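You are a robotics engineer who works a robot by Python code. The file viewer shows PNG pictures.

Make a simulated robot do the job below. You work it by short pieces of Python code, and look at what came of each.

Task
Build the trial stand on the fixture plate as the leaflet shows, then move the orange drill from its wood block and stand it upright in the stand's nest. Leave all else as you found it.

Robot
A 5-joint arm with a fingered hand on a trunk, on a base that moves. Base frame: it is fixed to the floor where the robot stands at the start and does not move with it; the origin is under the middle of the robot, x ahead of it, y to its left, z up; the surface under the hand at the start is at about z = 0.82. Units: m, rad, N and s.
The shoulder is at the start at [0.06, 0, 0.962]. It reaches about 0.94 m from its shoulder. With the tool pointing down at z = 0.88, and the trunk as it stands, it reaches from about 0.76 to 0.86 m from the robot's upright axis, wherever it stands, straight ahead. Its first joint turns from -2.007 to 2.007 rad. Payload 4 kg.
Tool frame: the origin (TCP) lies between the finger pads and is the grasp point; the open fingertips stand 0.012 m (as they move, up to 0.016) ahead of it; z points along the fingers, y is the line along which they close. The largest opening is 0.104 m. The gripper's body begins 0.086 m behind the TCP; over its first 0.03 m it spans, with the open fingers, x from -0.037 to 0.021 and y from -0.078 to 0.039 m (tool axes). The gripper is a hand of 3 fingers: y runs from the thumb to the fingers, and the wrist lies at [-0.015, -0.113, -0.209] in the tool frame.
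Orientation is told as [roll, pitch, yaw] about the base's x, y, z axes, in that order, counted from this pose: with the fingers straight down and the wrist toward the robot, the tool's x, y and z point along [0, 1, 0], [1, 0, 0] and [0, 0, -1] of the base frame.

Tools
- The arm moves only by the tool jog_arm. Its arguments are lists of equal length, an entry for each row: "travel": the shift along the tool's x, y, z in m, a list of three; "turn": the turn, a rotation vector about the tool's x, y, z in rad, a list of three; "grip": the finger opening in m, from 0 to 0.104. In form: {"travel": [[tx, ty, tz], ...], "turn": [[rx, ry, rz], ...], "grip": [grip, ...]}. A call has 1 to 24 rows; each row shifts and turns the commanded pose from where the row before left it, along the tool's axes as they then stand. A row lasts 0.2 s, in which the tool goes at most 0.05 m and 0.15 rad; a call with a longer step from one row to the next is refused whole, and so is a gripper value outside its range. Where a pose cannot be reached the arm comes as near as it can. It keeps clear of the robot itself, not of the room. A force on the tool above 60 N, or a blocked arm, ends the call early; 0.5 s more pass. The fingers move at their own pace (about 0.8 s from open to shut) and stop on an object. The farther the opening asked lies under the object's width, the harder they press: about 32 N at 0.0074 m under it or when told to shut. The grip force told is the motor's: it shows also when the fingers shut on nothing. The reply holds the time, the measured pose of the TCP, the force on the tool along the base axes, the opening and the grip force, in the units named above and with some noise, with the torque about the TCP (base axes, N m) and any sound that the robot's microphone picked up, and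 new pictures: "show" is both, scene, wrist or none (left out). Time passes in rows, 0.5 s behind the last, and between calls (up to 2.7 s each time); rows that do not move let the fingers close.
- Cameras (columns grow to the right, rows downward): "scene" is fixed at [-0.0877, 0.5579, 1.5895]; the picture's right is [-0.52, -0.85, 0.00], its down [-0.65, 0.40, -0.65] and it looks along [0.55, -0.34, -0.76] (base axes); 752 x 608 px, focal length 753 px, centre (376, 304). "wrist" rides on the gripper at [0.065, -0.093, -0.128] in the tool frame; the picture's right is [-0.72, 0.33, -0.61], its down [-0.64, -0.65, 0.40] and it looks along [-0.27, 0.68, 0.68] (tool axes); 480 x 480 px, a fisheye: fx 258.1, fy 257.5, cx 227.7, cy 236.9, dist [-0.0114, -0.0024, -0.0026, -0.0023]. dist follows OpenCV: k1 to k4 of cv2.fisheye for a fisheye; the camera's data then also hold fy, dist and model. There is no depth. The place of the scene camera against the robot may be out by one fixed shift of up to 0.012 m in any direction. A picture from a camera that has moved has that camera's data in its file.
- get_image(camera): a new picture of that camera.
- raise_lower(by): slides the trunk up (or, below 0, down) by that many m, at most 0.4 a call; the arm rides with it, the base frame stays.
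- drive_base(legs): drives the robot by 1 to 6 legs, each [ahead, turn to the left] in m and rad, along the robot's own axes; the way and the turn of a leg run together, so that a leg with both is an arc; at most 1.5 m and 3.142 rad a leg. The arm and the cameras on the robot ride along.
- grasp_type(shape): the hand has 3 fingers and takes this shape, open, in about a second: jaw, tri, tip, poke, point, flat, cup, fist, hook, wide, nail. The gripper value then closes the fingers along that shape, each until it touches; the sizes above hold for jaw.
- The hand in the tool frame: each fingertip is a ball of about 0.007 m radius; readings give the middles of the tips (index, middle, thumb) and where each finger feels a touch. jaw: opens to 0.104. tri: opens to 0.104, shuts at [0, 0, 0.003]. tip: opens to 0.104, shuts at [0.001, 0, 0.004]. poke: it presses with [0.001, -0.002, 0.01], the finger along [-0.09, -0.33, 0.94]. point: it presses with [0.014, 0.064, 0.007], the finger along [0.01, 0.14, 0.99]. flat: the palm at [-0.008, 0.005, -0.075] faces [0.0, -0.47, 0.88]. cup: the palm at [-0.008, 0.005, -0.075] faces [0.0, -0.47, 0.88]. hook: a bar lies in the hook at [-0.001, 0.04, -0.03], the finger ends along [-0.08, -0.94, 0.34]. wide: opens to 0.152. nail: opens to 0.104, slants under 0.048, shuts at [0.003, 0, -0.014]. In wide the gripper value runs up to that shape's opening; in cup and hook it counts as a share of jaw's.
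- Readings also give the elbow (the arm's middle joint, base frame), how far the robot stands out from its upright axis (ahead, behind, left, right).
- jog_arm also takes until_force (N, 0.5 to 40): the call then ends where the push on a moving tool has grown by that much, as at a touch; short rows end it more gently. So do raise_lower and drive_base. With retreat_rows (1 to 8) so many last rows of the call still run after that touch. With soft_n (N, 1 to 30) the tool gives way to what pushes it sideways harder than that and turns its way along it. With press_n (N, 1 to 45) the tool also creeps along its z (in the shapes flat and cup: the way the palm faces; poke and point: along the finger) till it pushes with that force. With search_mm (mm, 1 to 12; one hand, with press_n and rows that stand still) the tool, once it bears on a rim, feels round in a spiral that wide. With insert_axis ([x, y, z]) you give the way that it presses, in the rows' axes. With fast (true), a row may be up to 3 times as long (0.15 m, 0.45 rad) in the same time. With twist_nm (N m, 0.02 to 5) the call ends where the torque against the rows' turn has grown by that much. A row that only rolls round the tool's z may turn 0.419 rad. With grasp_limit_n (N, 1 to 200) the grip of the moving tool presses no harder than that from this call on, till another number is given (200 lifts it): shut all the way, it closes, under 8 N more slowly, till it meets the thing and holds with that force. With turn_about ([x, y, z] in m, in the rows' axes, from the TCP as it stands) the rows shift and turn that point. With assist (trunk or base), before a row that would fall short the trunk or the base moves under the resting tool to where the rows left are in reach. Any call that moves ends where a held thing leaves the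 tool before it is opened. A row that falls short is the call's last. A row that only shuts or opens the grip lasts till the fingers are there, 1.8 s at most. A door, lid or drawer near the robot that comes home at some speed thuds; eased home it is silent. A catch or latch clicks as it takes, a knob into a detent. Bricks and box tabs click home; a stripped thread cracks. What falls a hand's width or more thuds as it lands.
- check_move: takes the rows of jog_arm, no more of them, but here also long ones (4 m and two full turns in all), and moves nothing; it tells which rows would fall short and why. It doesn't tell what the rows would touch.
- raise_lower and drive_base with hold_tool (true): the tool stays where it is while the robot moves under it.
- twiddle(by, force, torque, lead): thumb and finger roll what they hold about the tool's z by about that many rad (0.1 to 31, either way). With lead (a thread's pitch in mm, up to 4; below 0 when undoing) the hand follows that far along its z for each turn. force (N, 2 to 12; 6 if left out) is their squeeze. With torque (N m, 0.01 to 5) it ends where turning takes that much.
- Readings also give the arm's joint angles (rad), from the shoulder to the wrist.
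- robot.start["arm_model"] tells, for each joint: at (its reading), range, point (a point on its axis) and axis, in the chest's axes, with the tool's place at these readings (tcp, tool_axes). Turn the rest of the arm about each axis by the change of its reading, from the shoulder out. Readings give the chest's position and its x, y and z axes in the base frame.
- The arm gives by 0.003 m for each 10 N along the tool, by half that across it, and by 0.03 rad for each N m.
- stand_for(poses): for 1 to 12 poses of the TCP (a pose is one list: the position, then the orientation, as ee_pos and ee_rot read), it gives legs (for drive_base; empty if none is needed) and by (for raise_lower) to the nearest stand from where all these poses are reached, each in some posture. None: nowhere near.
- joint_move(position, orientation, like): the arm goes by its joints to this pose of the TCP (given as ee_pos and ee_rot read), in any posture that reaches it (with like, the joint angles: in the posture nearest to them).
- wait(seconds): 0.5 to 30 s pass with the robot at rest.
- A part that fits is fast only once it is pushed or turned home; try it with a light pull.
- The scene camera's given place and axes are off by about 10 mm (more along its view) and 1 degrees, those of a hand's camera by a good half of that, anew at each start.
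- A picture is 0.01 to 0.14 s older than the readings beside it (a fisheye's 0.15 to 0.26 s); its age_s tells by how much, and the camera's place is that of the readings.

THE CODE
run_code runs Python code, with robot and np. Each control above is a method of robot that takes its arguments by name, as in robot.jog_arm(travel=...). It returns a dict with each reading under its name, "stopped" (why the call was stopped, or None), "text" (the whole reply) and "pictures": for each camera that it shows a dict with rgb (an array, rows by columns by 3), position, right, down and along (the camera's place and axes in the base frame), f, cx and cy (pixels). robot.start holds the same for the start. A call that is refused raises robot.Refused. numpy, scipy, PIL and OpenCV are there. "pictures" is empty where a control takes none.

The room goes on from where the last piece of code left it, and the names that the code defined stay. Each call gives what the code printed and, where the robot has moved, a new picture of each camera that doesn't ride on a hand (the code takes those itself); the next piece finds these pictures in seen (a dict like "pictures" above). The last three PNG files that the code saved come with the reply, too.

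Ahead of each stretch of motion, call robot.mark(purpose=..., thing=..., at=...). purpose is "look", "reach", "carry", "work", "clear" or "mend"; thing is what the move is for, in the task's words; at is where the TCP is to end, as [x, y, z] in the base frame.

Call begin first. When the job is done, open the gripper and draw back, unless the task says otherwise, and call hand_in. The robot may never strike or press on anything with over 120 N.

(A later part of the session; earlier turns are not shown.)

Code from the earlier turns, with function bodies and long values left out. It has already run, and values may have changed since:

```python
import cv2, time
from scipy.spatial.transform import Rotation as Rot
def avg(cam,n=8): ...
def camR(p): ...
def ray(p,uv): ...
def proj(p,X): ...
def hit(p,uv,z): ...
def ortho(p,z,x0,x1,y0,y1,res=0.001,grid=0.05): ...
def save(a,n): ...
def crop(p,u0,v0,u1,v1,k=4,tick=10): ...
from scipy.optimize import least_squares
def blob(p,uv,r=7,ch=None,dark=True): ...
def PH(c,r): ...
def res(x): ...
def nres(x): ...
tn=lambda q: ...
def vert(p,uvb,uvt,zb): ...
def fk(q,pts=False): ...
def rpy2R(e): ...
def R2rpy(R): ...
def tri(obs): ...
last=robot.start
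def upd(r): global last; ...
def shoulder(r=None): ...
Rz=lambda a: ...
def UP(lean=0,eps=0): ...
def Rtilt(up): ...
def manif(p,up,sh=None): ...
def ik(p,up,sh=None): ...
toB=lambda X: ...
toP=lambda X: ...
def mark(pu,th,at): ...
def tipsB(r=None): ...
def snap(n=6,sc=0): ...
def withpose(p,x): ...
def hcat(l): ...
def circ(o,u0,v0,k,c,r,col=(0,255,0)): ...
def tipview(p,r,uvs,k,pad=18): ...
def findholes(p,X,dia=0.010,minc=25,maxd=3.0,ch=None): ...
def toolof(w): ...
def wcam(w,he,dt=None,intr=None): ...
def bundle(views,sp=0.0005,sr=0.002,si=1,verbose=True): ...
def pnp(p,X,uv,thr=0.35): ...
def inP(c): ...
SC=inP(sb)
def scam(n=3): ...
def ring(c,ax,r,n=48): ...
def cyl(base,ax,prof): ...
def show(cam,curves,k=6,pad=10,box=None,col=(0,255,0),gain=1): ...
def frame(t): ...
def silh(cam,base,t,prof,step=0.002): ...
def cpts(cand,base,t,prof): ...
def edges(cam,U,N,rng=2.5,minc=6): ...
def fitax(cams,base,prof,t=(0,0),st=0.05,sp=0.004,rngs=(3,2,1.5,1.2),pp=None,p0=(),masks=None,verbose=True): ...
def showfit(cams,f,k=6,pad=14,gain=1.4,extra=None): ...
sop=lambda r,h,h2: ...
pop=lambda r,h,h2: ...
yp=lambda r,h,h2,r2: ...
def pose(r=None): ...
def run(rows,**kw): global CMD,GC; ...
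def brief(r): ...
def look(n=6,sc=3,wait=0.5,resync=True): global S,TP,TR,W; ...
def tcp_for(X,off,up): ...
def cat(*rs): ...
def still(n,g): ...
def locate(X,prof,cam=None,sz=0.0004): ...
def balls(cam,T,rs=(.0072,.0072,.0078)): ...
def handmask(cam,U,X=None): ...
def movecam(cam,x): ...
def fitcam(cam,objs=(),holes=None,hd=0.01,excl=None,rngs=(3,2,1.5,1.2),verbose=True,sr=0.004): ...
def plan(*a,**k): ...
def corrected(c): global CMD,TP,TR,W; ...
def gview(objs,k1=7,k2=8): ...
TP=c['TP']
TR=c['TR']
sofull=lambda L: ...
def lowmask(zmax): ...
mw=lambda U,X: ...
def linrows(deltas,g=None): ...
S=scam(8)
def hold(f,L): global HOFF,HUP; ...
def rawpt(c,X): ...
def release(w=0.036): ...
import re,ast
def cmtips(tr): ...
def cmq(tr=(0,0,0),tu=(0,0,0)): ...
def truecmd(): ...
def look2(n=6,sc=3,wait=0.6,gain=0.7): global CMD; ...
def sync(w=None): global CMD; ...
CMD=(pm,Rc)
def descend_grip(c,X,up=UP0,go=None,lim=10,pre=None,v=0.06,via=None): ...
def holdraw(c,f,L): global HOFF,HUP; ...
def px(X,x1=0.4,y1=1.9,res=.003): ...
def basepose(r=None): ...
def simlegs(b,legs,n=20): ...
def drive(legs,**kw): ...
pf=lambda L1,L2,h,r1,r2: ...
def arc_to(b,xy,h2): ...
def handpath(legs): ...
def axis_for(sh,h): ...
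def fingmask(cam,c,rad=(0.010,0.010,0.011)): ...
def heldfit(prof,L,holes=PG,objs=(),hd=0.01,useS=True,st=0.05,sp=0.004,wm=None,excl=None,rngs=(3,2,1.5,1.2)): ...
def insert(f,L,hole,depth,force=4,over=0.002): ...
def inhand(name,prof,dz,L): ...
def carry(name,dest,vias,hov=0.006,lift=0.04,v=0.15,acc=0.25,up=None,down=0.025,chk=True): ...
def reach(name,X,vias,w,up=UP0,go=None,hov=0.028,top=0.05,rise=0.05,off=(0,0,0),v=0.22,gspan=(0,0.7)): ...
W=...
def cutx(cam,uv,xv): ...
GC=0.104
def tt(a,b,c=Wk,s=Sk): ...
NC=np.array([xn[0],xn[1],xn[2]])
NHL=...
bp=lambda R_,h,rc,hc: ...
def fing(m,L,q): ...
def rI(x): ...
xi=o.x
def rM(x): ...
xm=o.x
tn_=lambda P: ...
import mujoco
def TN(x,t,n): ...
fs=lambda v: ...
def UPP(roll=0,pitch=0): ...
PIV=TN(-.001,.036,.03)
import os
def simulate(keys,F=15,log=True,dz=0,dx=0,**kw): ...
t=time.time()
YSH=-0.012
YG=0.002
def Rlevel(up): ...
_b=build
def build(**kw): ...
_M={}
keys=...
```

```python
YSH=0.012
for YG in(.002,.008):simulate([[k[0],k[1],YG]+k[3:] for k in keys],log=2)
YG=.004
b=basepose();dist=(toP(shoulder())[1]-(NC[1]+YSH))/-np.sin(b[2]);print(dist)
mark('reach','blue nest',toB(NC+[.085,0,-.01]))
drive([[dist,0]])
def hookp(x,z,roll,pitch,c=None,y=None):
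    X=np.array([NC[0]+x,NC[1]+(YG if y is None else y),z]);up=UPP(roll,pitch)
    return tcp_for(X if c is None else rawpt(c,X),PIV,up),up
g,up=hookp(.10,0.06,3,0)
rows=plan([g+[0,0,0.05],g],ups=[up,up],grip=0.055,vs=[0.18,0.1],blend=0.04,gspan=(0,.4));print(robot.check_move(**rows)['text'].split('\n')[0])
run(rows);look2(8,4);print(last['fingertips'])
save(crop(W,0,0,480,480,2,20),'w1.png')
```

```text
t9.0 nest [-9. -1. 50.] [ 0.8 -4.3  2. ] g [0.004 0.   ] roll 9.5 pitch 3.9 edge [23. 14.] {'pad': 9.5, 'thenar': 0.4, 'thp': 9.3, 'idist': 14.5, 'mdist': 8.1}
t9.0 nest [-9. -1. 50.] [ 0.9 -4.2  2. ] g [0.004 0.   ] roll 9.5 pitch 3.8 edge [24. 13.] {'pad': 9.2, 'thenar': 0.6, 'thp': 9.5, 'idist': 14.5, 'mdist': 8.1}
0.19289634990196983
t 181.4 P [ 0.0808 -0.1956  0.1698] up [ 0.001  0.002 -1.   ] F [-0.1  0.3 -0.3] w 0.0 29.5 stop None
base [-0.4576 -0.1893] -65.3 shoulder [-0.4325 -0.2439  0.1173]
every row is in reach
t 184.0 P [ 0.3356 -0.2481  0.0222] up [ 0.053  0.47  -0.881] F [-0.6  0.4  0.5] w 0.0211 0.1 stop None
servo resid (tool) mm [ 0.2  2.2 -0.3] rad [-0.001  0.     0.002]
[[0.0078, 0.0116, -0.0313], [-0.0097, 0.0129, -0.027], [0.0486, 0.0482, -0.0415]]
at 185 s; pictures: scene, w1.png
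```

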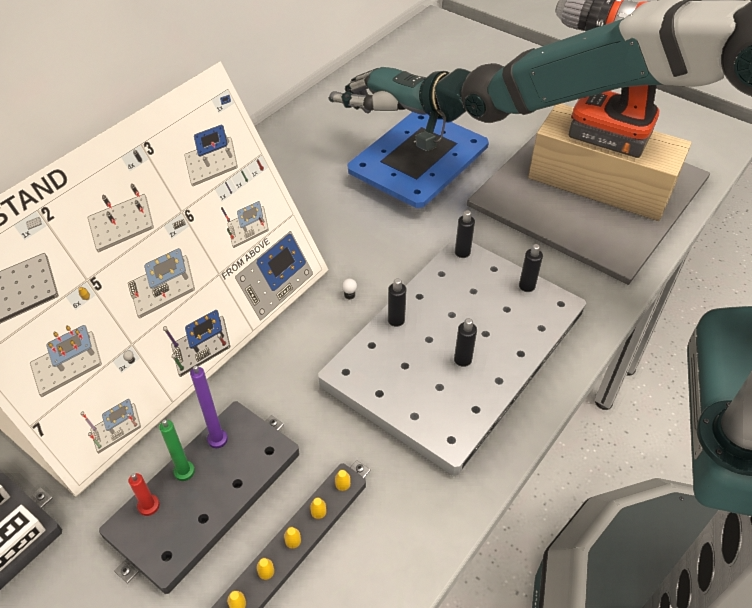

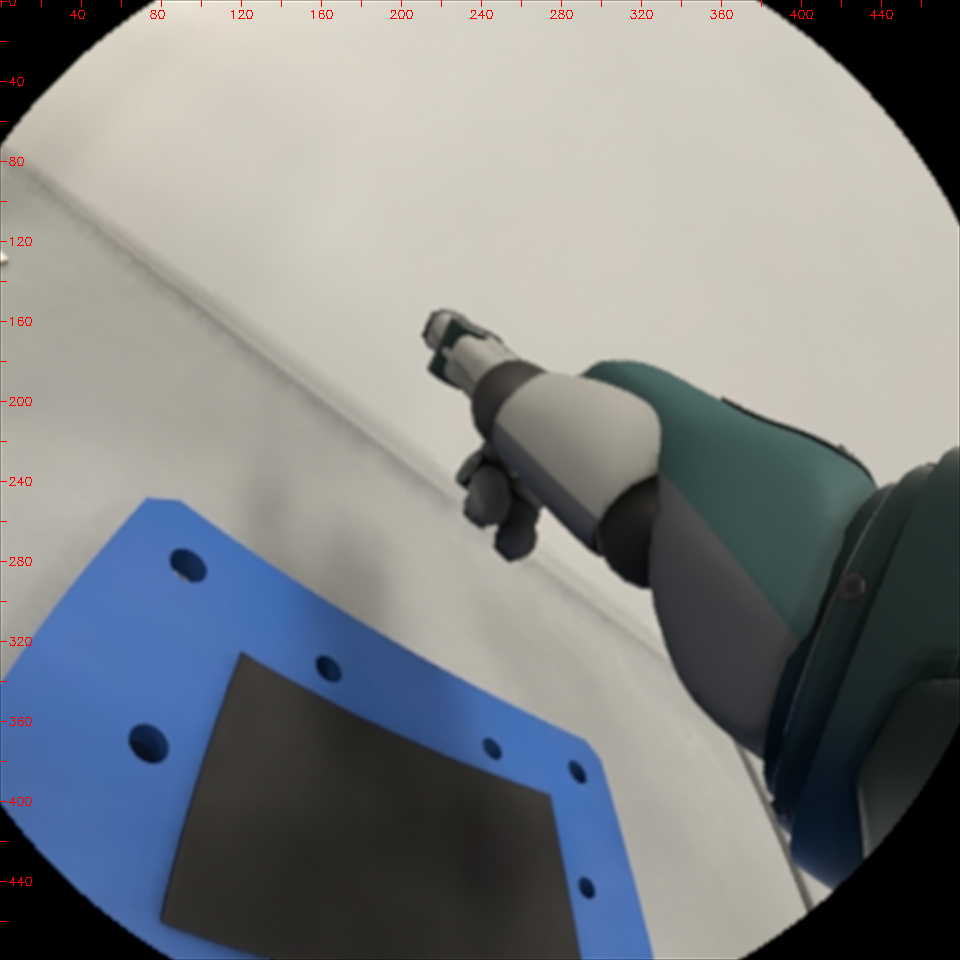

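```python
NP=dict(a=.07,b=.095,ch=.008,pa=.034,pb=.0545,th=.01,r1=.005,r2=.0037)
def nestpts(campos,P=NP,step=.003):
    a,b,ch=P['a'],P['b'],P['ch'];X=[];Nn=[];kind=[]
    V=np.array([[a,b-ch],[a-ch,b],[-a+ch,b],[-a,b-ch],[-a,-b+ch],[-a+ch,-b],[a-ch,-b],[a,-b+ch]])
    def seg(p,q,z,sg,k):
        n=max(1,int(np.linalg.norm(q-p)/step));d=(q-p)/np.linalg.norm(q-p);o=np.array([d[1],-d[0],0])*sg
        for t in(np.arange(n)+.5)/n:X.append(np.r_[p+(q-p)*t,z]);Nn.append(o);kind.append(k)
    for i in range(8):
        p,q=V[i],V[(i+1)%8];d=q-p;o=np.array([d[1],-d[0]]);seg(p,q,-P['th'] if o@(campos[:2]-p)>0 else 0,1,0)
    Q=np.array([[1,1],[-1,1],[-1,-1],[1,-1]])*[P['pa'],P['pb']]
    for i in range(4):seg(Q[i],Q[(i+1)%4],0,-1,1)
    for i,h in enumerate(NHL):
        for t in np.linspace(0,2*np.pi,14,endpoint=False):
            e=np.array([np.cos(t),np.sin(t),0]);X.append(h+e*(P['r1'] if i<4 else P['r2']));Nn.append(-e);kind.append(2)
    return np.array(X),np.array(Nn),np.array(kind)
def nestedges(cam,p,R,rng,P=NP):
    X,Nn,kind=nestpts(R.T@(cam['position']-p),P);Tn=np.cross(Nn,[0,0,1]);U=proj(cam,X@R.T+p);t=proj(cam,(X+Tn*1e-4)@R.T+p)-U;o=proj(cam,(X+Nn*1e-4)@R.T+p)-U
    N=np.stack([t[:,1],-t[:,0]],1);N/=np.linalg.norm(N,axis=1,keepdims=True)+1e-12;N*=np.sign((N*o).sum(1))[:,None]
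    h,w=cam['rgb'].shape[:2];ins=(U[:,0]>5)&(U[:,0]<w-5)&(U[:,1]>5)&(U[:,1]<h-5)
    if cam.get('model'):ins&=np.hypot(U[:,0]-228,U[:,1]-237)<262
    U=np.where(ins[:,None],U,10);E,ok,wt=edges(cam,U,N,rng);ok&=ins
    smp=lambda Q:cv2.remap(cam['rgbf'].astype(np.float32),Q[:,:1].astype(np.float32),Q[:,1:].astype(np.float32),cv2.INTER_LINEAR)[:,0]
    a,b=smp(E-1.8*N),smp(E+1.8*N);bl=lambda c_:(c_[:,2]-c_[:,0])
    ok&=(bl(a)>30)&(bl(b)<bl(a)-12)
    return X,U,N,E,ok,wt,kind
def fitnest(cams,p,R,rngs=(4,3,2,1.3),sp=.01,sr=.1,dims=(),verbose=True,masks=None):
    x=np.r_[np.zeros(6+len(cams)),[NP[k] for k in dims]];x0=x.copy();nc=len(cams)
    PP_=lambda x:{**NP,**dict(zip(dims,x[6+nc:]))};ps=lambda x:(p+x[:3],Rot.from_rotvec(x[3:6]).as_matrix()@R)
    for rng in rngs:
        D=[list(nestedges(c,*ps(x),rng,PP_(x))) for c in cams]
        if masks:
            for d,mk in zip(D,masks):
                if mk:d[4]=d[4]&mk(d[1],d[0]@ps(x)[1].T+ps(x)[0])
        def res(x):
            p_,R_=ps(x);o=[x[:3]/sp,x[3:6]/sr,x[6:6+nc]/.2,(x[6+nc:]-x0[6+nc:])/.001]
            for i,(c,d) in enumerate(zip(cams,D)):
                X=d[0]
                if dims:
                    X2=nestpts(R.T@(c['position']-p),PP_(x))[0]
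                    if len(X2)==len(X):X=X2
                k=d[4];o.append((((proj(c,X[k]@R_.T+p_)-d[3][k])*d[2][k]).sum(1)+x[6+i])*d[5][k]/.3)
            return np.concatenate(o)
        o=least_squares(res,x,loss='cauchy',x_scale=np.r_[[.001]*3,[.01]*3,[1]*nc,[.001]*len(dims)]);x=o.x
    p_,R_=ps(x);sd=np.sqrt(np.diag(np.linalg.pinv(o.jac.T@o.jac)))
    if verbose:print('nest',p_,'deg',Rot.from_matrix(R_).as_euler('xyz',degrees=True).round(2),'n',[int(d[4].sum()) for d in D],'med px %.2f'%(np.median(abs(o.fun))*.3),'sd mm',(sd[:3]*1e3).round(2),'deg',np.degrees(sd[3:6]).round(2),dict(zip(dims,x[6+nc:].round(5))),x[6:6+nc].round(2))
    return p_,R_,PP_(x)
def shownest(cam,p,R,k=4,pad=12,box=None):
    X,U,N,E,ok,wt,kind=nestedges(cam,p,R,1.5);U=proj(cam,X@R.T+p)
    if box is None:box=(*np.maximum(np.floor(U.min(0)-pad),0),*np.minimum(np.ceil(U.max(0)+pad),cam['rgb'].shape[1::-1]))
    o=crop(cam,*box,k,20)
    for u,g in zip(U,ok):
        c=(u-np.array(box[:2])+.5)*k-.5
        if abs(c).max()<5000:cv2.circle(o,(int(round(c[0])),int(round(c[1]))),1,(0,255,0) if g else (255,80,0),-1)
    return o
SC.pop('_g',None);S00=dict(SC)
pS,RS,P1=fitnest([S00],NC,np.eye(3),dims=('pa','pb','th','r1','r2','a','b'),sr=.002)
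pW,RW,P2=fitnest([W],NC,np.eye(3),rngs=(6,4,3,2,1.3),dims=('pa','pb','r1','r2','a','b'))
save(hcat([shownest(S00,pS,RS,5),shownest(W,pW,RW,2)]),'c1.png')
```

```text
nest [ 0.24   -0.2548  0.0094] deg [ 0.02 -0.    0.05] n [463] med px 0.11 sd mm [0.66 0.99 0.93] deg [0.07 0.07 0.06] {'pa': np.float64(0.03378), 'pb': np.float64(0.054), 'th': np.float64(0.0106), 'r1': np.float64(0.00456), 'r2': np.float64(0.00328), 'a': np.float64(0.06978), 'b': np.float64(0.09482)} [-0.14]
nest [ 0.2404 -0.254   0.0086] deg [0.28 0.03 0.18] n [275] med px 0.11 sd mm [0.07 0.05 0.11] deg [0.04 0.09 0.04] {'pa': np.float64(0.03481), 'pb': np.float64(0.05403), 'r1': np.float64(0.00506), 'r2': np.float64(0.004), 'a': np.float64(0.06975), 'b': np.float64(0.09469)} [0.03]
at 185 s; pictures: c1.png
```

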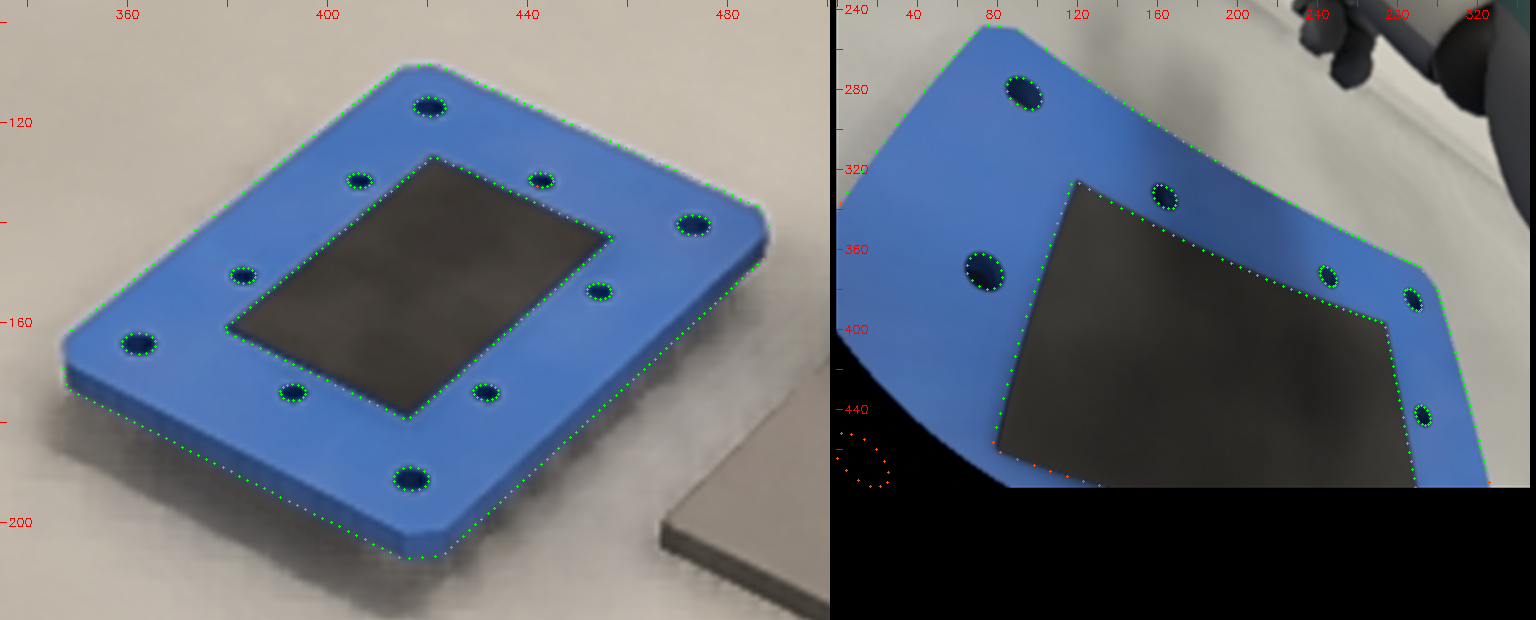

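```python
NP.update(pa=.0342,pb=.054,r1=.005,r2=.0039,a=.0698,b=.0948,th=.0102)
NR=pW.copy()
def hookp(x,z,roll,pitch):
    up=UPP(roll,pitch);return tcp_for(np.array([NR[0]+x,NR[1]+YG,z+NR[2]-.0094]),PIV,up),up
def nestate(w=True,verbose=True):
    global pN,RN
    look(5,3,wait=0,resync=False)
    pN,RN,_=fitnest([W],pN,RN,rngs=(8,6,4,3,2,1.3))
    u=TR.T@RN[:,2];e=tn_((TR.T@(pN+RN@[.07,0,-.005]-TP))[1:])
    print('in hand roll %.1f pitch %.1f'%(np.degrees(np.arcsin(u[0])),-np.degrees(np.arcsin(u[1]*.883+u[2]*.47))),'edge t,n',(e*1e3).round(1),'tips t,n',(tn_(np.array(last['fingertips'])[:2,1:])*1e3).round(1).tolist(),'tips z',(np.array(last['fingertips'])@TR.T+TP)[:,2])
pN,RN=pW.copy(),RW.copy()
g,up=hookp(.097,-.0045,3,0)
r=run(plan([g+[0,0,.012]],ups=up,v=0.08))
r=run(plan([g],ups=up,v=0.025),until_force=4)
upd(robot.wait(seconds=0.5));brief(last);nestate()
save(crop(W,60,130,400,400,3,20),'w1.png')
```

```text
t 185.9 P [ 0.3324 -0.2469 -0.0327] up [ 0.054  0.469 -0.882] F [-0.8  0.6  0.5] w 0.0211 0.1 stop None
t 187.0 P [ 0.3316 -0.245  -0.0446] up [ 0.054  0.469 -0.882] F [-0.2  0.1 -0.1] w 0.0211 0.1 stop None
t 187.5 P [ 0.3317 -0.2451 -0.0444] up [ 0.054  0.469 -0.881] F [ 1.5 -0.2 -0.1] w 0.0211 0.1 stop None
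   | mean force: [-0.05, 0.25, -0.15]
nest [ 0.2399 -0.254   0.0079] deg [0.2  0.1  0.14] n [118] med px 0.19 sd mm [0.07 0.03 0.12] deg [0.09 0.03 0.05] {} [0.19]
in hand roll 2.9 pitch -0.1 edge t,n [ 9.5 20.9] tips t,n [[26.4, 35.5], [29.5, 38.7]] tips z [-0.011  -0.0151  0.0174]
at 187 s; pictures: scene, w1.png
```

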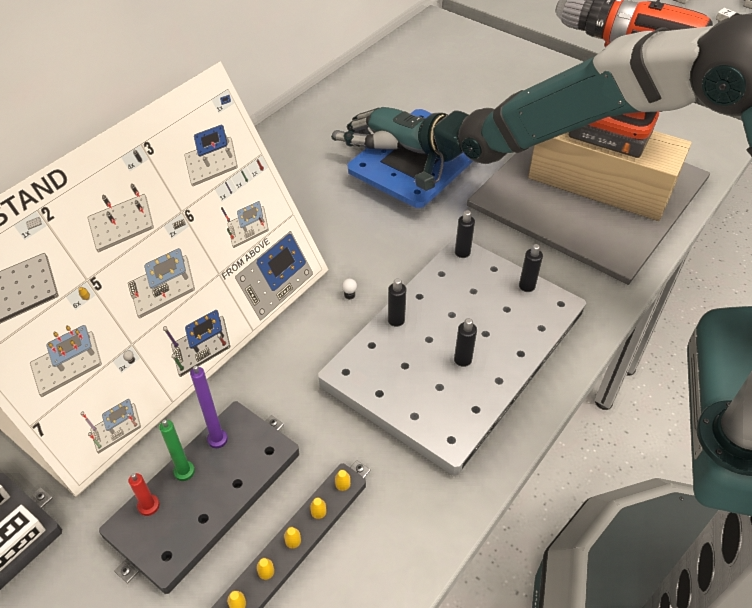

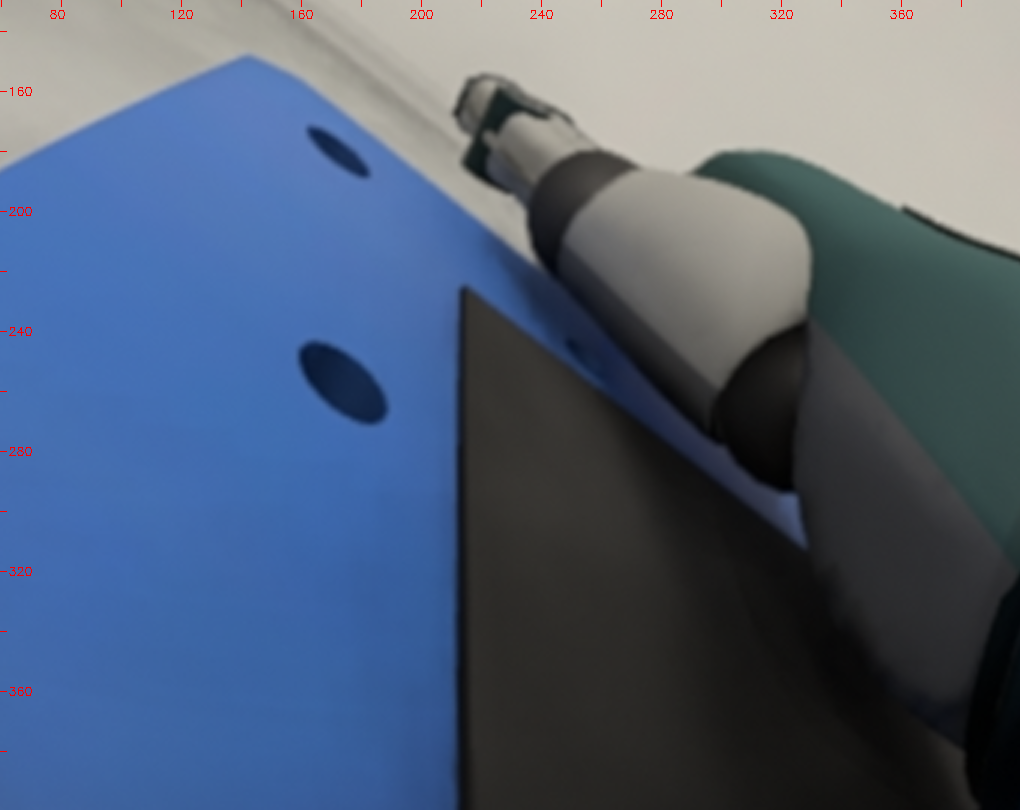

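```python
_np=nestpts;NP['ph']=.0008
def nestpts(campos,P=NP,step=.003):
    X,Nn,kind=_np(campos,P,step);far=(kind==1)&(((campos-X)*-Nn).sum(1)<0);X[far,2]=P['ph'];return X,Nn,kind
NR=pN.copy();NR[2]=.0083
g,up=hookp(.0725,-.004,3,0)
r=run(plan([g],ups=up,v=0.025),until_force=3)
upd(robot.wait(seconds=0.5));brief(last);nestate();F0=np.array(re.search(r'mean force: (\[.*?\])',last['text']).group(1)[1:-1].split(','),float)
```

```text
t 189.0 P [ 0.3095 -0.2467 -0.0436] up [ 0.052  0.47  -0.881] F [ 0.4 -0.4 -0.9] w 0.0211 0.0 stop None
t 189.5 P [ 0.3095 -0.2467 -0.0435] up [ 0.052  0.47  -0.881] F [-0.3  0.  -0.1] w 0.0211 0.1 stop None
   | mean force: [0.07, -0.13, -0.04]
nest [ 0.2417 -0.2547  0.008 ] deg [0.15 0.09 0.23] n [155] med px 0.15 sd mm [0.05 0.02 0.05] deg [0.03 0.03 0.04] {} [0.22]
in hand roll 2.8 pitch -0.1 edge t,n [33.5 21.8] tips t,n [[26.4, 35.5], [29.5, 38.7]] tips z [-0.0101 -0.0142  0.0182]
at 189 s; pictures: scene
```

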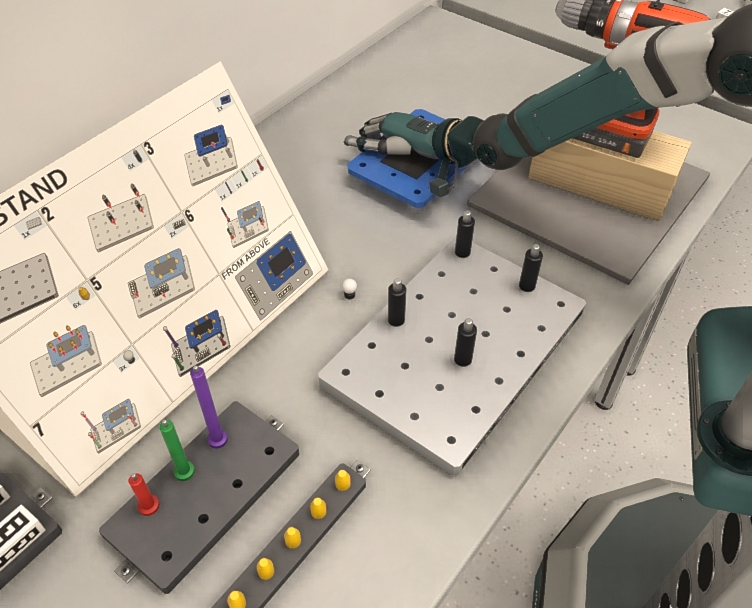

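```python
NR[0]=pN[0];NR[1]=pN[1]
def hookstep(x,z,roll,pitch,g_,n=4,**kw):
    g,up=hookp(x,z,roll,pitch);p0,Rc=CMD;u0=Rc.T@[0,0,1];piv0=p0+Rc@PIV;piv1=g+manif(g,up)@PIV;tr=[];tu=[];pc=p0
    for k in range(1,n+1):
        u=u0+(up-u0)*k/n;p=tcp_for(toP(piv0+(piv1-piv0)*k/n),PIV,u);R=manif(p,u)
        tr.append((Rc.T@(p-pc)).tolist());tu.append(Rot.from_matrix(Rc.T@R).as_rotvec().tolist());pc,Rc=p,R
    gs=[];cur=GC
    for k in range(1,n+1):
        w=GC+(g_-GC)*k/n
        if abs(w-cur)>=.0035 and (abs(g_-w)>=.0035 or k==n):cur=w
        gs.append(float(cur))
    gs[-1]=g_
    r=run(dict(travel=tr,turn=tu,grip=gs),**kw);upd(robot.wait(seconds=0.6));brief(last);nestate();return r
mark('work','blue nest',CMD[0]+[0,0,.005])
hookstep(.0725,.001,9,-1,.05)
```

```text
t 191.4 P [ 0.3093 -0.2442 -0.0382] up [ 0.153  0.48  -0.864] F [-0.2  0.8 -2. ] w 0.0192 0.0 stop None
   | touch: [[0.0079, 0.0127, -0.0385], -, -]
t 192.0 P [ 0.3093 -0.2441 -0.0381] up [ 0.153  0.481 -0.863] F [-0.2  0.6 -0.9] w 0.019 0.0 stop None
   | mean force: [-0.09, -0.32, -1.29]
   | touch: [[0.008, 0.0148, -0.0391], -, -]
nest [ 0.238  -0.2553  0.0102] deg [ 0.23 -2.92 -0.15] n [167] med px 0.17 sd mm [0.06 0.02 0.07] deg [0.05 0.03 0.04] {} [0.1]
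in hand roll 8.3 pitch 1.8 edge t,n [31.8 20.5] tips t,n [[23.7, 33.7], [27.9, 36.4]] tips z [-0.0027 -0.0078  0.0284]
at 192 s; pictures: scene
```

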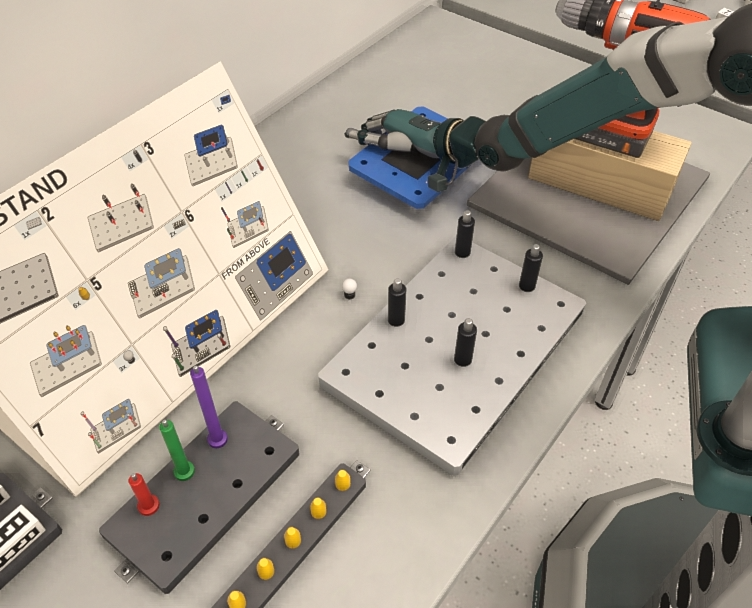

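```python
import inspect
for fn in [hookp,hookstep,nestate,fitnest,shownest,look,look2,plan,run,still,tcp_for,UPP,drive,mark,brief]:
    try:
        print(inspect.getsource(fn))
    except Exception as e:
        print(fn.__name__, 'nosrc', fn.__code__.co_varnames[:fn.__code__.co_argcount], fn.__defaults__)
print(NR,pN,TP)
```

```text
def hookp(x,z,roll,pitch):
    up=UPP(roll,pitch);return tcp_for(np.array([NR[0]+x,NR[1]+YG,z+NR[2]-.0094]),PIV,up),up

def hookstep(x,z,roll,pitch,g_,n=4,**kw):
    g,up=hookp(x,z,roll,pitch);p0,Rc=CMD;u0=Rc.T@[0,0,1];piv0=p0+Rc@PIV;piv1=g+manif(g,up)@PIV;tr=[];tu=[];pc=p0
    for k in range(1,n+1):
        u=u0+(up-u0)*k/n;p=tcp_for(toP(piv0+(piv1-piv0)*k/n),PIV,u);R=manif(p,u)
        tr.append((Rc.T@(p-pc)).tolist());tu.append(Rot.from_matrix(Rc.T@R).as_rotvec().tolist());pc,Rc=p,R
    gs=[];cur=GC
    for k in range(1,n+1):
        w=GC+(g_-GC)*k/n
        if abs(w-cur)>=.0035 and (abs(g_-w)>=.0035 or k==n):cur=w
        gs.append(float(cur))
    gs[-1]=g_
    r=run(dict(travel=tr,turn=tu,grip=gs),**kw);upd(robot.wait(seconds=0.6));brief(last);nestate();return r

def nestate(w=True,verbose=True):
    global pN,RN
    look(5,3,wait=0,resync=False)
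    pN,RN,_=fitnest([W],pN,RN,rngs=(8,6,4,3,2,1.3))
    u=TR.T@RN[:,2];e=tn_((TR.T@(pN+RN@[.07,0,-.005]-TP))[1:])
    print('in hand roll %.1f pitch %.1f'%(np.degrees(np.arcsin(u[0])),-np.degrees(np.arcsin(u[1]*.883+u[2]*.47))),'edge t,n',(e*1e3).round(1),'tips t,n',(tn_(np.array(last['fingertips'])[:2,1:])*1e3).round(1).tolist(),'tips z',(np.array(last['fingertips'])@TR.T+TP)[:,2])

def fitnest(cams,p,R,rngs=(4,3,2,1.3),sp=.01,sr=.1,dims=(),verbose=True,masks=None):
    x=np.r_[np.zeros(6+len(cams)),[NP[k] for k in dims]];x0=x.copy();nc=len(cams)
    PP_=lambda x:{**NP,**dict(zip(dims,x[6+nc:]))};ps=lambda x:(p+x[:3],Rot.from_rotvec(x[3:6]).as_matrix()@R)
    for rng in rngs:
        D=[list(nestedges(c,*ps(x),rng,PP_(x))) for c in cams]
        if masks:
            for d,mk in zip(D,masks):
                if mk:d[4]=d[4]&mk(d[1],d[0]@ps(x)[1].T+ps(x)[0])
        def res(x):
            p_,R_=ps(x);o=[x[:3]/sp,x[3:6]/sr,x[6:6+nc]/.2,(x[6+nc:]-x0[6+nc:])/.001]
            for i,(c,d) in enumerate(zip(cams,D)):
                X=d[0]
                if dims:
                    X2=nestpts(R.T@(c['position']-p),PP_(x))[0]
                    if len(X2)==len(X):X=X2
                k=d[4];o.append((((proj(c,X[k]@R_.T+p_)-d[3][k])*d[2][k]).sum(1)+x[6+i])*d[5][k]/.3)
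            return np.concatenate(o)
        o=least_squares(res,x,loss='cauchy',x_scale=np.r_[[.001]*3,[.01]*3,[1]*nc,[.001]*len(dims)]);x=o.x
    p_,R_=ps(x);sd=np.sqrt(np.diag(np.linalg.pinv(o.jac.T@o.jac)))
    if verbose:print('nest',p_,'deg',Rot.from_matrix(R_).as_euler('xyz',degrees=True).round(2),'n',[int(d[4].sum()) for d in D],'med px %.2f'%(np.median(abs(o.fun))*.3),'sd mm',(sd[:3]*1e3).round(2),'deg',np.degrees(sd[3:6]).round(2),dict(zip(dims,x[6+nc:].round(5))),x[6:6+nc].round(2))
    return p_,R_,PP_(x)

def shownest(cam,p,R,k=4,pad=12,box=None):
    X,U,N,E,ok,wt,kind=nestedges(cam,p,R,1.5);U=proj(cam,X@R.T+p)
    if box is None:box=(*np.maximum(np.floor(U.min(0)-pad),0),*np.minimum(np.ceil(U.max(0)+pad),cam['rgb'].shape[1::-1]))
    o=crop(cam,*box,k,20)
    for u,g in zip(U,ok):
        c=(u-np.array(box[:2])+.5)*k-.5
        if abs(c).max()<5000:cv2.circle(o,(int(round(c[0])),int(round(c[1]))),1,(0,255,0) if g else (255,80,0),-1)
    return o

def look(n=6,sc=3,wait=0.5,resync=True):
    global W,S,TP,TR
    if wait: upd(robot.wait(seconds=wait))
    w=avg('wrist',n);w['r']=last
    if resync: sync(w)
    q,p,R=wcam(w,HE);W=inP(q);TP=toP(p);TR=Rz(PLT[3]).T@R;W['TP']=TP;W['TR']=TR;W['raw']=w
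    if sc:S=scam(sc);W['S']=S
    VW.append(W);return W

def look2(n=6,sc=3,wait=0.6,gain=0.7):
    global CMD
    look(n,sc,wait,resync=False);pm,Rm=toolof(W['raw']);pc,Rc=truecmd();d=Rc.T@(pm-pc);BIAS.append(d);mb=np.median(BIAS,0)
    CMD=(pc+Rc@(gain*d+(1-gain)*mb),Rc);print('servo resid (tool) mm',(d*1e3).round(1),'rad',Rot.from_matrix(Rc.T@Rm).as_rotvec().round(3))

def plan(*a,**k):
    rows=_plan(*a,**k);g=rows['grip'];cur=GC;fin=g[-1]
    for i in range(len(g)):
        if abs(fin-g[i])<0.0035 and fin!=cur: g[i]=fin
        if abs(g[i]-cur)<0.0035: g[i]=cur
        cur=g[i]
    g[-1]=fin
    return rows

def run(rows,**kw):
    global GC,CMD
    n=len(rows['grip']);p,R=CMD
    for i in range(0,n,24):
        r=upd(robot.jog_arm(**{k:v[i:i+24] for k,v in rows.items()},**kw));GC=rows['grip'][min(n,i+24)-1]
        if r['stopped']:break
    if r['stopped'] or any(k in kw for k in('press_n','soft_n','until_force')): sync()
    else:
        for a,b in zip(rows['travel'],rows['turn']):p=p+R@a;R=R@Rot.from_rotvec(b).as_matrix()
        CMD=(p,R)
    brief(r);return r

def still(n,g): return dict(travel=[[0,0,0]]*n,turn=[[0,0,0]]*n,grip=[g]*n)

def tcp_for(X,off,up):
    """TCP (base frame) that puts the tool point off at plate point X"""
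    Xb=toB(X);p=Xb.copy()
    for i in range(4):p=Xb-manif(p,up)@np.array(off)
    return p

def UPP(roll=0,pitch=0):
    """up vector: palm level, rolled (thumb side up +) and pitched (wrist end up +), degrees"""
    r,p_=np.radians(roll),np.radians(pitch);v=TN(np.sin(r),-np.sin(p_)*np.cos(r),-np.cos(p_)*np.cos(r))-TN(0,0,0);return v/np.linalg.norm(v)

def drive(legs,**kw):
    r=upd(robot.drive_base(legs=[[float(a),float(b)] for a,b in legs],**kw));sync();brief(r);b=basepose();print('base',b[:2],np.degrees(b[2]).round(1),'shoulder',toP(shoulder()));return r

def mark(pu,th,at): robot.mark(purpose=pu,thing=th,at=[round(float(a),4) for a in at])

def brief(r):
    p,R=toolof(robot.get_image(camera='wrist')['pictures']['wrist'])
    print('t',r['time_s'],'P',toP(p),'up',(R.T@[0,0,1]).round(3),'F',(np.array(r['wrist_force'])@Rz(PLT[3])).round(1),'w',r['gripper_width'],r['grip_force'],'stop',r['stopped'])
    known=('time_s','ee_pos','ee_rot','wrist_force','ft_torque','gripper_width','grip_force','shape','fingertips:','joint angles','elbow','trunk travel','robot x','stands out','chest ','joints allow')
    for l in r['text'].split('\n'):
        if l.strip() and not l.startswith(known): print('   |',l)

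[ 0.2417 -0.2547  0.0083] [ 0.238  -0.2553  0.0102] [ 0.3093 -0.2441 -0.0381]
at 192 s; pictures: none, as the robot has not moved
```

```python
nestate()
print(last['text'])
save('a.png',shownest(W,pN,RN,k=2,box=(0,0,480,480)))
save('b.png',shownest(S,pN,RN,k=4,pad=50))
```

```text
nest [ 0.238  -0.2553  0.0102] deg [ 0.23 -2.91 -0.18] n [167] med px 0.16 sd mm [0.05 0.02 0.07] deg [0.05 0.03 0.04] {} [0.1]
in hand roll 8.3 pitch 1.8 edge t,n [31.8 20.6] tips t,n [[23.7, 33.7], [27.9, 36.4]] tips z [-0.0027 -0.0078  0.0284]
time_s: 192.0
ee_pos: [0.7346, 0.0537, 0.8051]
ee_rot: [0.176, -0.501, 0.175]
wrist_force: [-0.4, 0.5, -0.9]
mean force: [-0.09, -0.32, -1.29]
ft_torque: [0.04, -0.03, 0.01]
gripper_width: 0.019
grip_force: 0.0
shape: hook
fingertips: [[0.0067, 0.0101, -0.0341], [-0.0095, 0.0125, -0.0298], [0.0486, 0.0482, -0.0415]]
touch: [[0.008, 0.0148, -0.0391], -, -]
joint angles: [-1.112, 0.815, 0.0, 1.588, 0.0, -0.422, 0.169]
elbow: [0.2976, -0.1162, 1.17]
trunk travel left (down, up): [-0.475, 0.515]
robot x, y, heading: [-0.0032, -0.161, -0.781]
stands out: [0.416, 0.286, 0.723, 0.326]
chest position: [-0.0028, -0.1625, 0.9618]
chest axes: [[0.7091, -0.7051, 0.0], [0.7051, 0.7091, -0.0003], [0.0003, 0.0002, 1.0]]
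Traceback (most recent call last):
  File "code94", line 3, in <module>
    save('a.png',shownest(W,pN,RN,k=2,box=(0,0,480,480)))
    ~~~~^^^^^^^^^^^^^^^^^^^^^^^^^^^^^^^^^^^^^^^^^^^^^^^^^
  File "code2", line 52, in save
    def save(a,n): Image.fromarray(a).save(n)
                   ~~~~~~~~~~~~~~~^^^
AttributeError: 'str' object has no attribute '__array_interface__'
at 192 s; pictures: none, as the robot has not moved
```

```python
save(shownest(W,pN,RN,k=2,box=(0,0,480,480)),'a.png')
save(shownest(S,pN,RN,k=4,pad=50),'b.png')
save(S['rgb'].astype(np.uint8),'c.png')
```

```text
at 192 s; pictures: a.png, b.png, c.png
```

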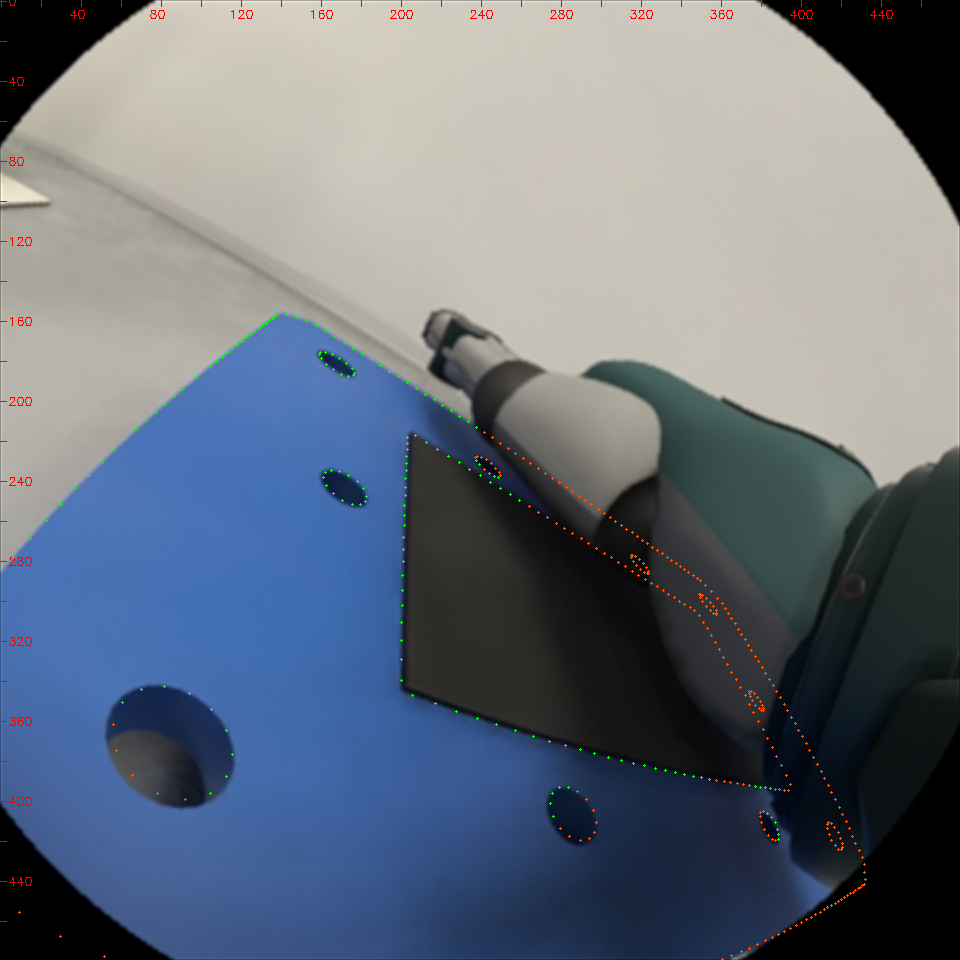

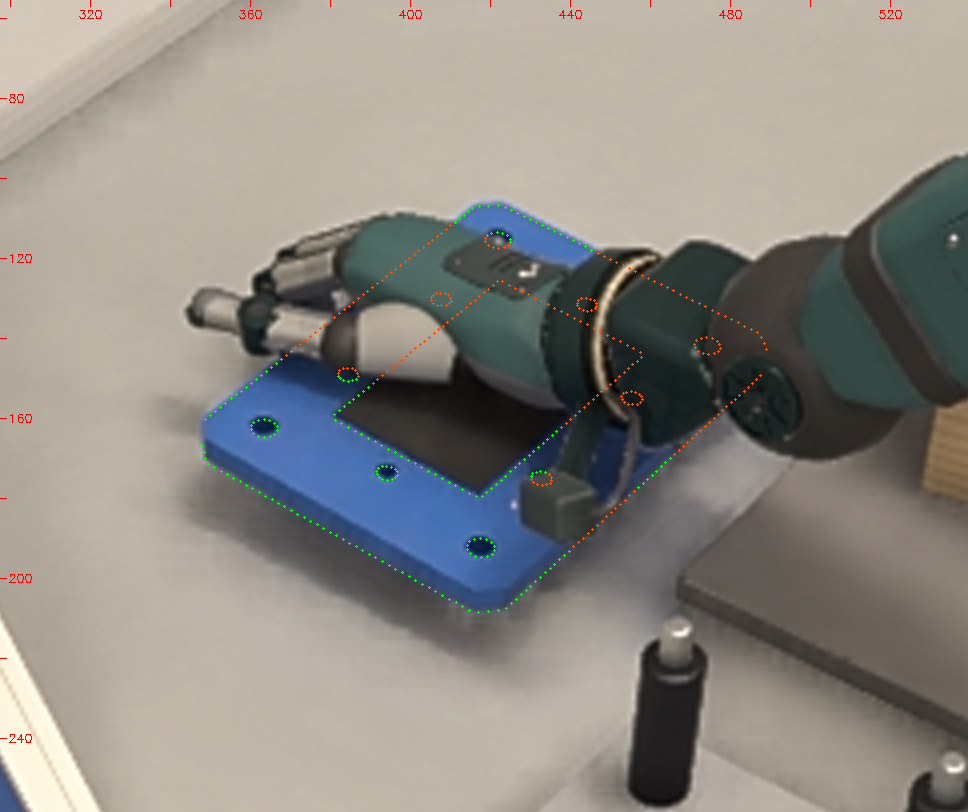

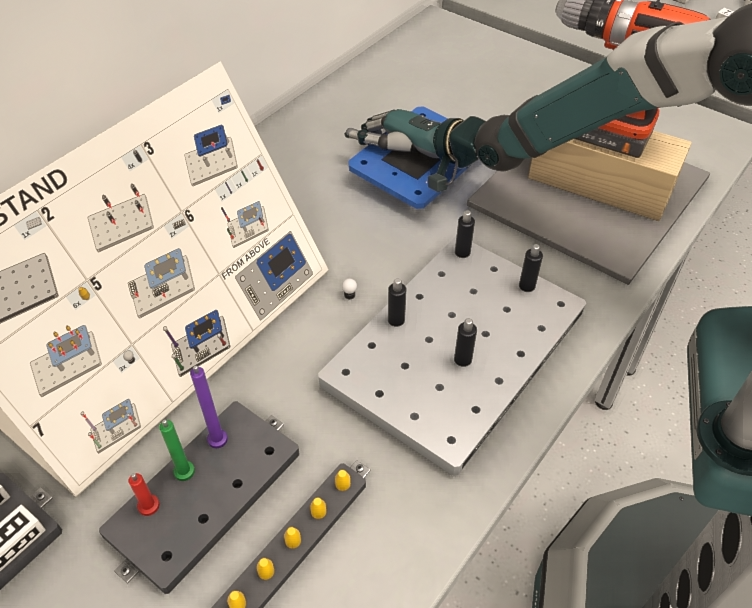

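```python
mark('reach','blue nest',hookp(.074,.006,11,-3)[0])
hookstep(.0735,.001,12,-2,.04);print(last['text'].split('touch')[1].split('\n')[0])
save(shownest(S,pN,RN,k=4,pad=50),'b.png')
```

```text
t 193.3 P [ 0.3132 -0.241  -0.0369] up [ 0.206  0.491 -0.846] F [ 0.4 -0.   0.1] w 0.0167 3.5 stop None
   | touch: [[0.0076, 0.0098, -0.0411], -, -]
t 193.9 P [ 0.3132 -0.241  -0.0368] up [ 0.206  0.491 -0.847] F [ 0.5  0.1 -0.3] w 0.0167 3.3 stop None
   | mean force: [0.07, 0.15, 0.21]
   | touch: [[0.0084, 0.0101, -0.0409], -, -]
nest [ 0.2383 -0.2543  0.0109] deg [ 0.22 -3.42  0.16] n [155] med px 0.15 sd mm [0.07 0.02 0.1 ] deg [0.07 0.04 0.05] {} [-0.08]
in hand roll 11.2 pitch 1.3 edge t,n [29.5 19.9] tips t,n [[20.6, 33.1], [23.8, 35.1]] tips z [-0.0009 -0.0064  0.0341]
: [[0.0084, 0.0101, -0.0409], -, -]
at 194 s; pictures: scene, b.png
```

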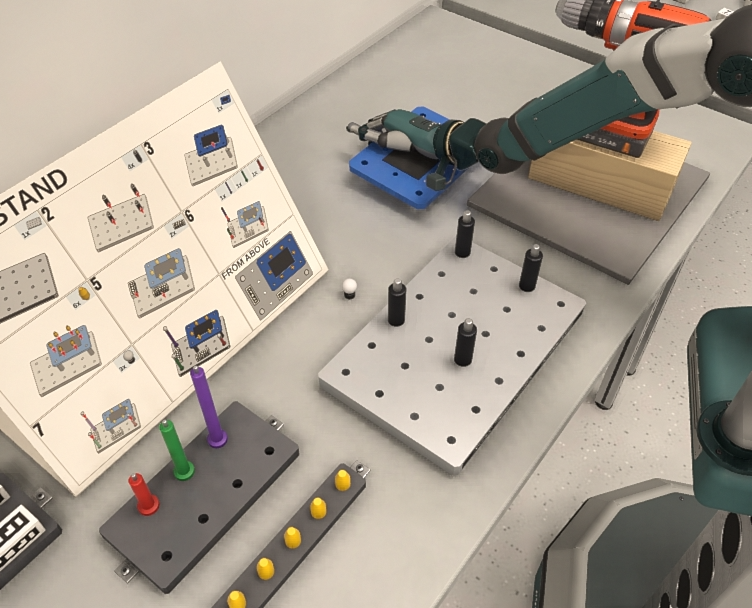

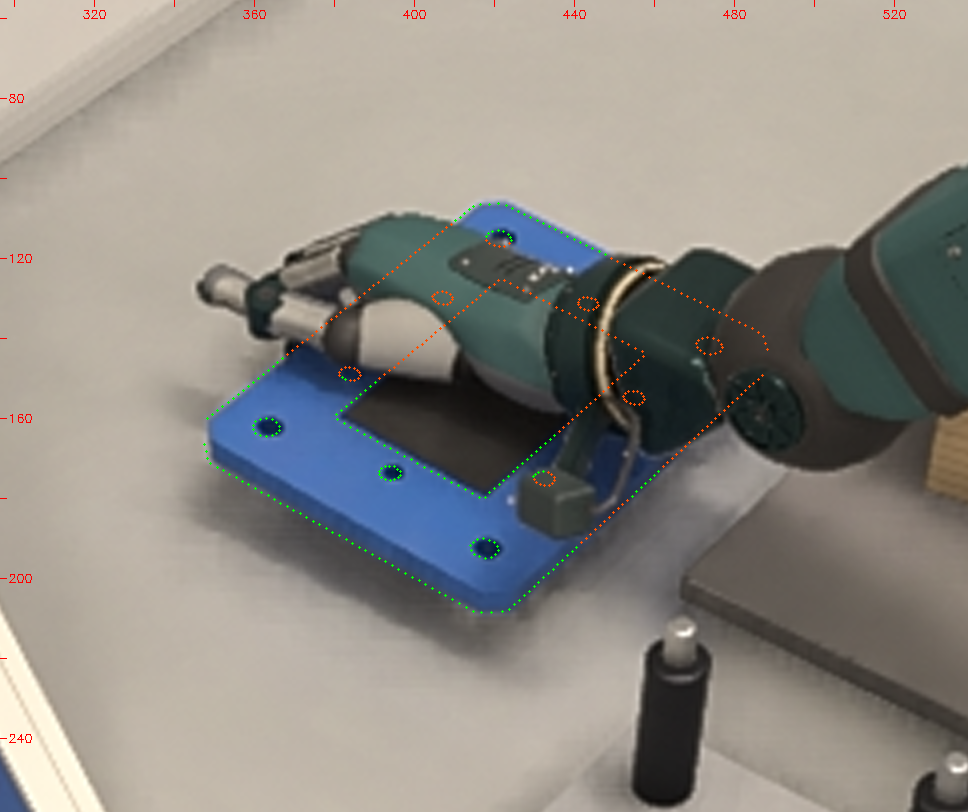

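```python
hookstep(.0735,.002,13,-3,.03)
save(shownest(S,pN,RN,k=4,pad=50),'b.png')
```

```text
t 195.2 P [ 0.314  -0.2414 -0.0367] up [ 0.218  0.505 -0.835] F [ 0.4 -0.9 -0.2] w 0.014 6.1 stop None
   | touch: [[0.008, 0.008, -0.0429], -, -]
t 195.8 P [ 0.314  -0.2414 -0.0367] up [ 0.218  0.505 -0.835] F [ 0.9  0.3 -0.1] w 0.0129 3.4 stop None
   | mean force: [0.29, 0.39, -0.1]
   | touch: [[0.0083, 0.007, -0.0432], -, -]
nest [ 0.2351 -0.2551  0.0108] deg [-0.01 -3.96  0.44] n [153] med px 0.13 sd mm [0.06 0.02 0.1 ] deg [0.08 0.03 0.04] {} [0.01]
in hand roll 12.1 pitch 0.9 edge t,n [26.5 18.9] tips t,n [[16.9, 33.0], [19.1, 31.2]] tips z [-0.001  -0.0032  0.0342]
at 196 s; pictures: scene, b.png
```

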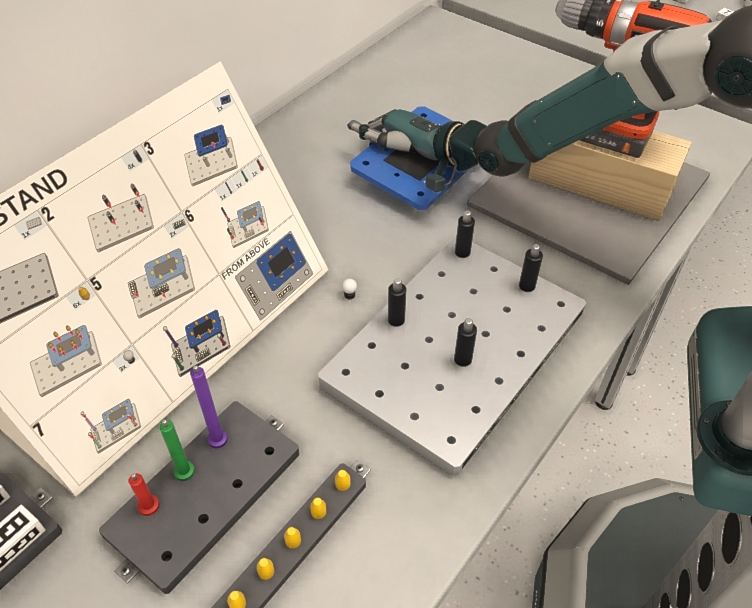

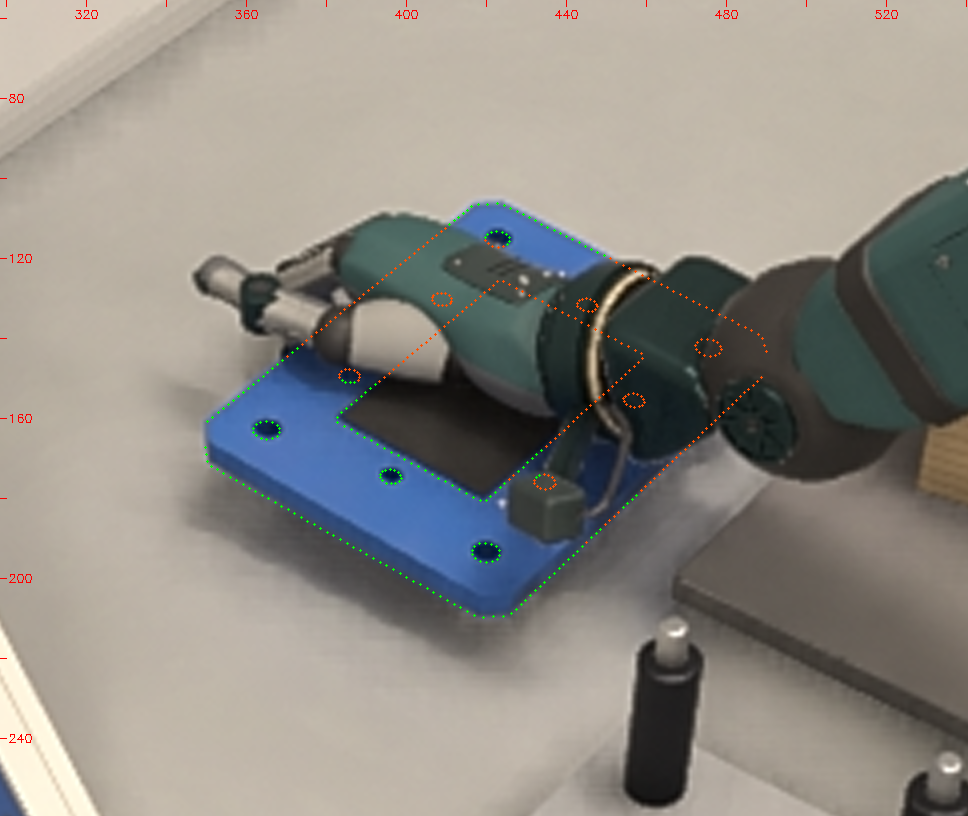

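```python
hookstep(.0725,.0025,12,-3,.024)
save(shownest(S,pN,RN,k=4,pad=50),'b.png')
```

```text
t 197.1 P [ 0.3112 -0.2434 -0.0359] up [ 0.209  0.505 -0.838] F [ 0.1 -0.6 -0.8] w 0.0118 6.0 stop None
   | touch: [[0.008, 0.0075, -0.0448], -, -]
t 197.7 P [ 0.3111 -0.2433 -0.0359] up [ 0.209  0.505 -0.838] F [ 0.6 -0.3  0. ] w 0.0113 4.6 stop None
   | mean force: [0.66, 0.0, 0.48]
   | touch: [[0.0076, 0.006, -0.0458], -, -]
nest [ 0.2307 -0.2565  0.0112] deg [ 0.13 -5.02  0.41] n [149] med px 0.16 sd mm [0.07 0.02 0.13] deg [0.1  0.03 0.04] {} [-0.06]
in hand roll 11.3 pitch 2.0 edge t,n [24.7 18.1] tips t,n [[14.6, 31.2], [17.7, 29.1]] tips z [ 0.0011 -0.0002  0.0356]
at 198 s; pictures: scene, b.png
```

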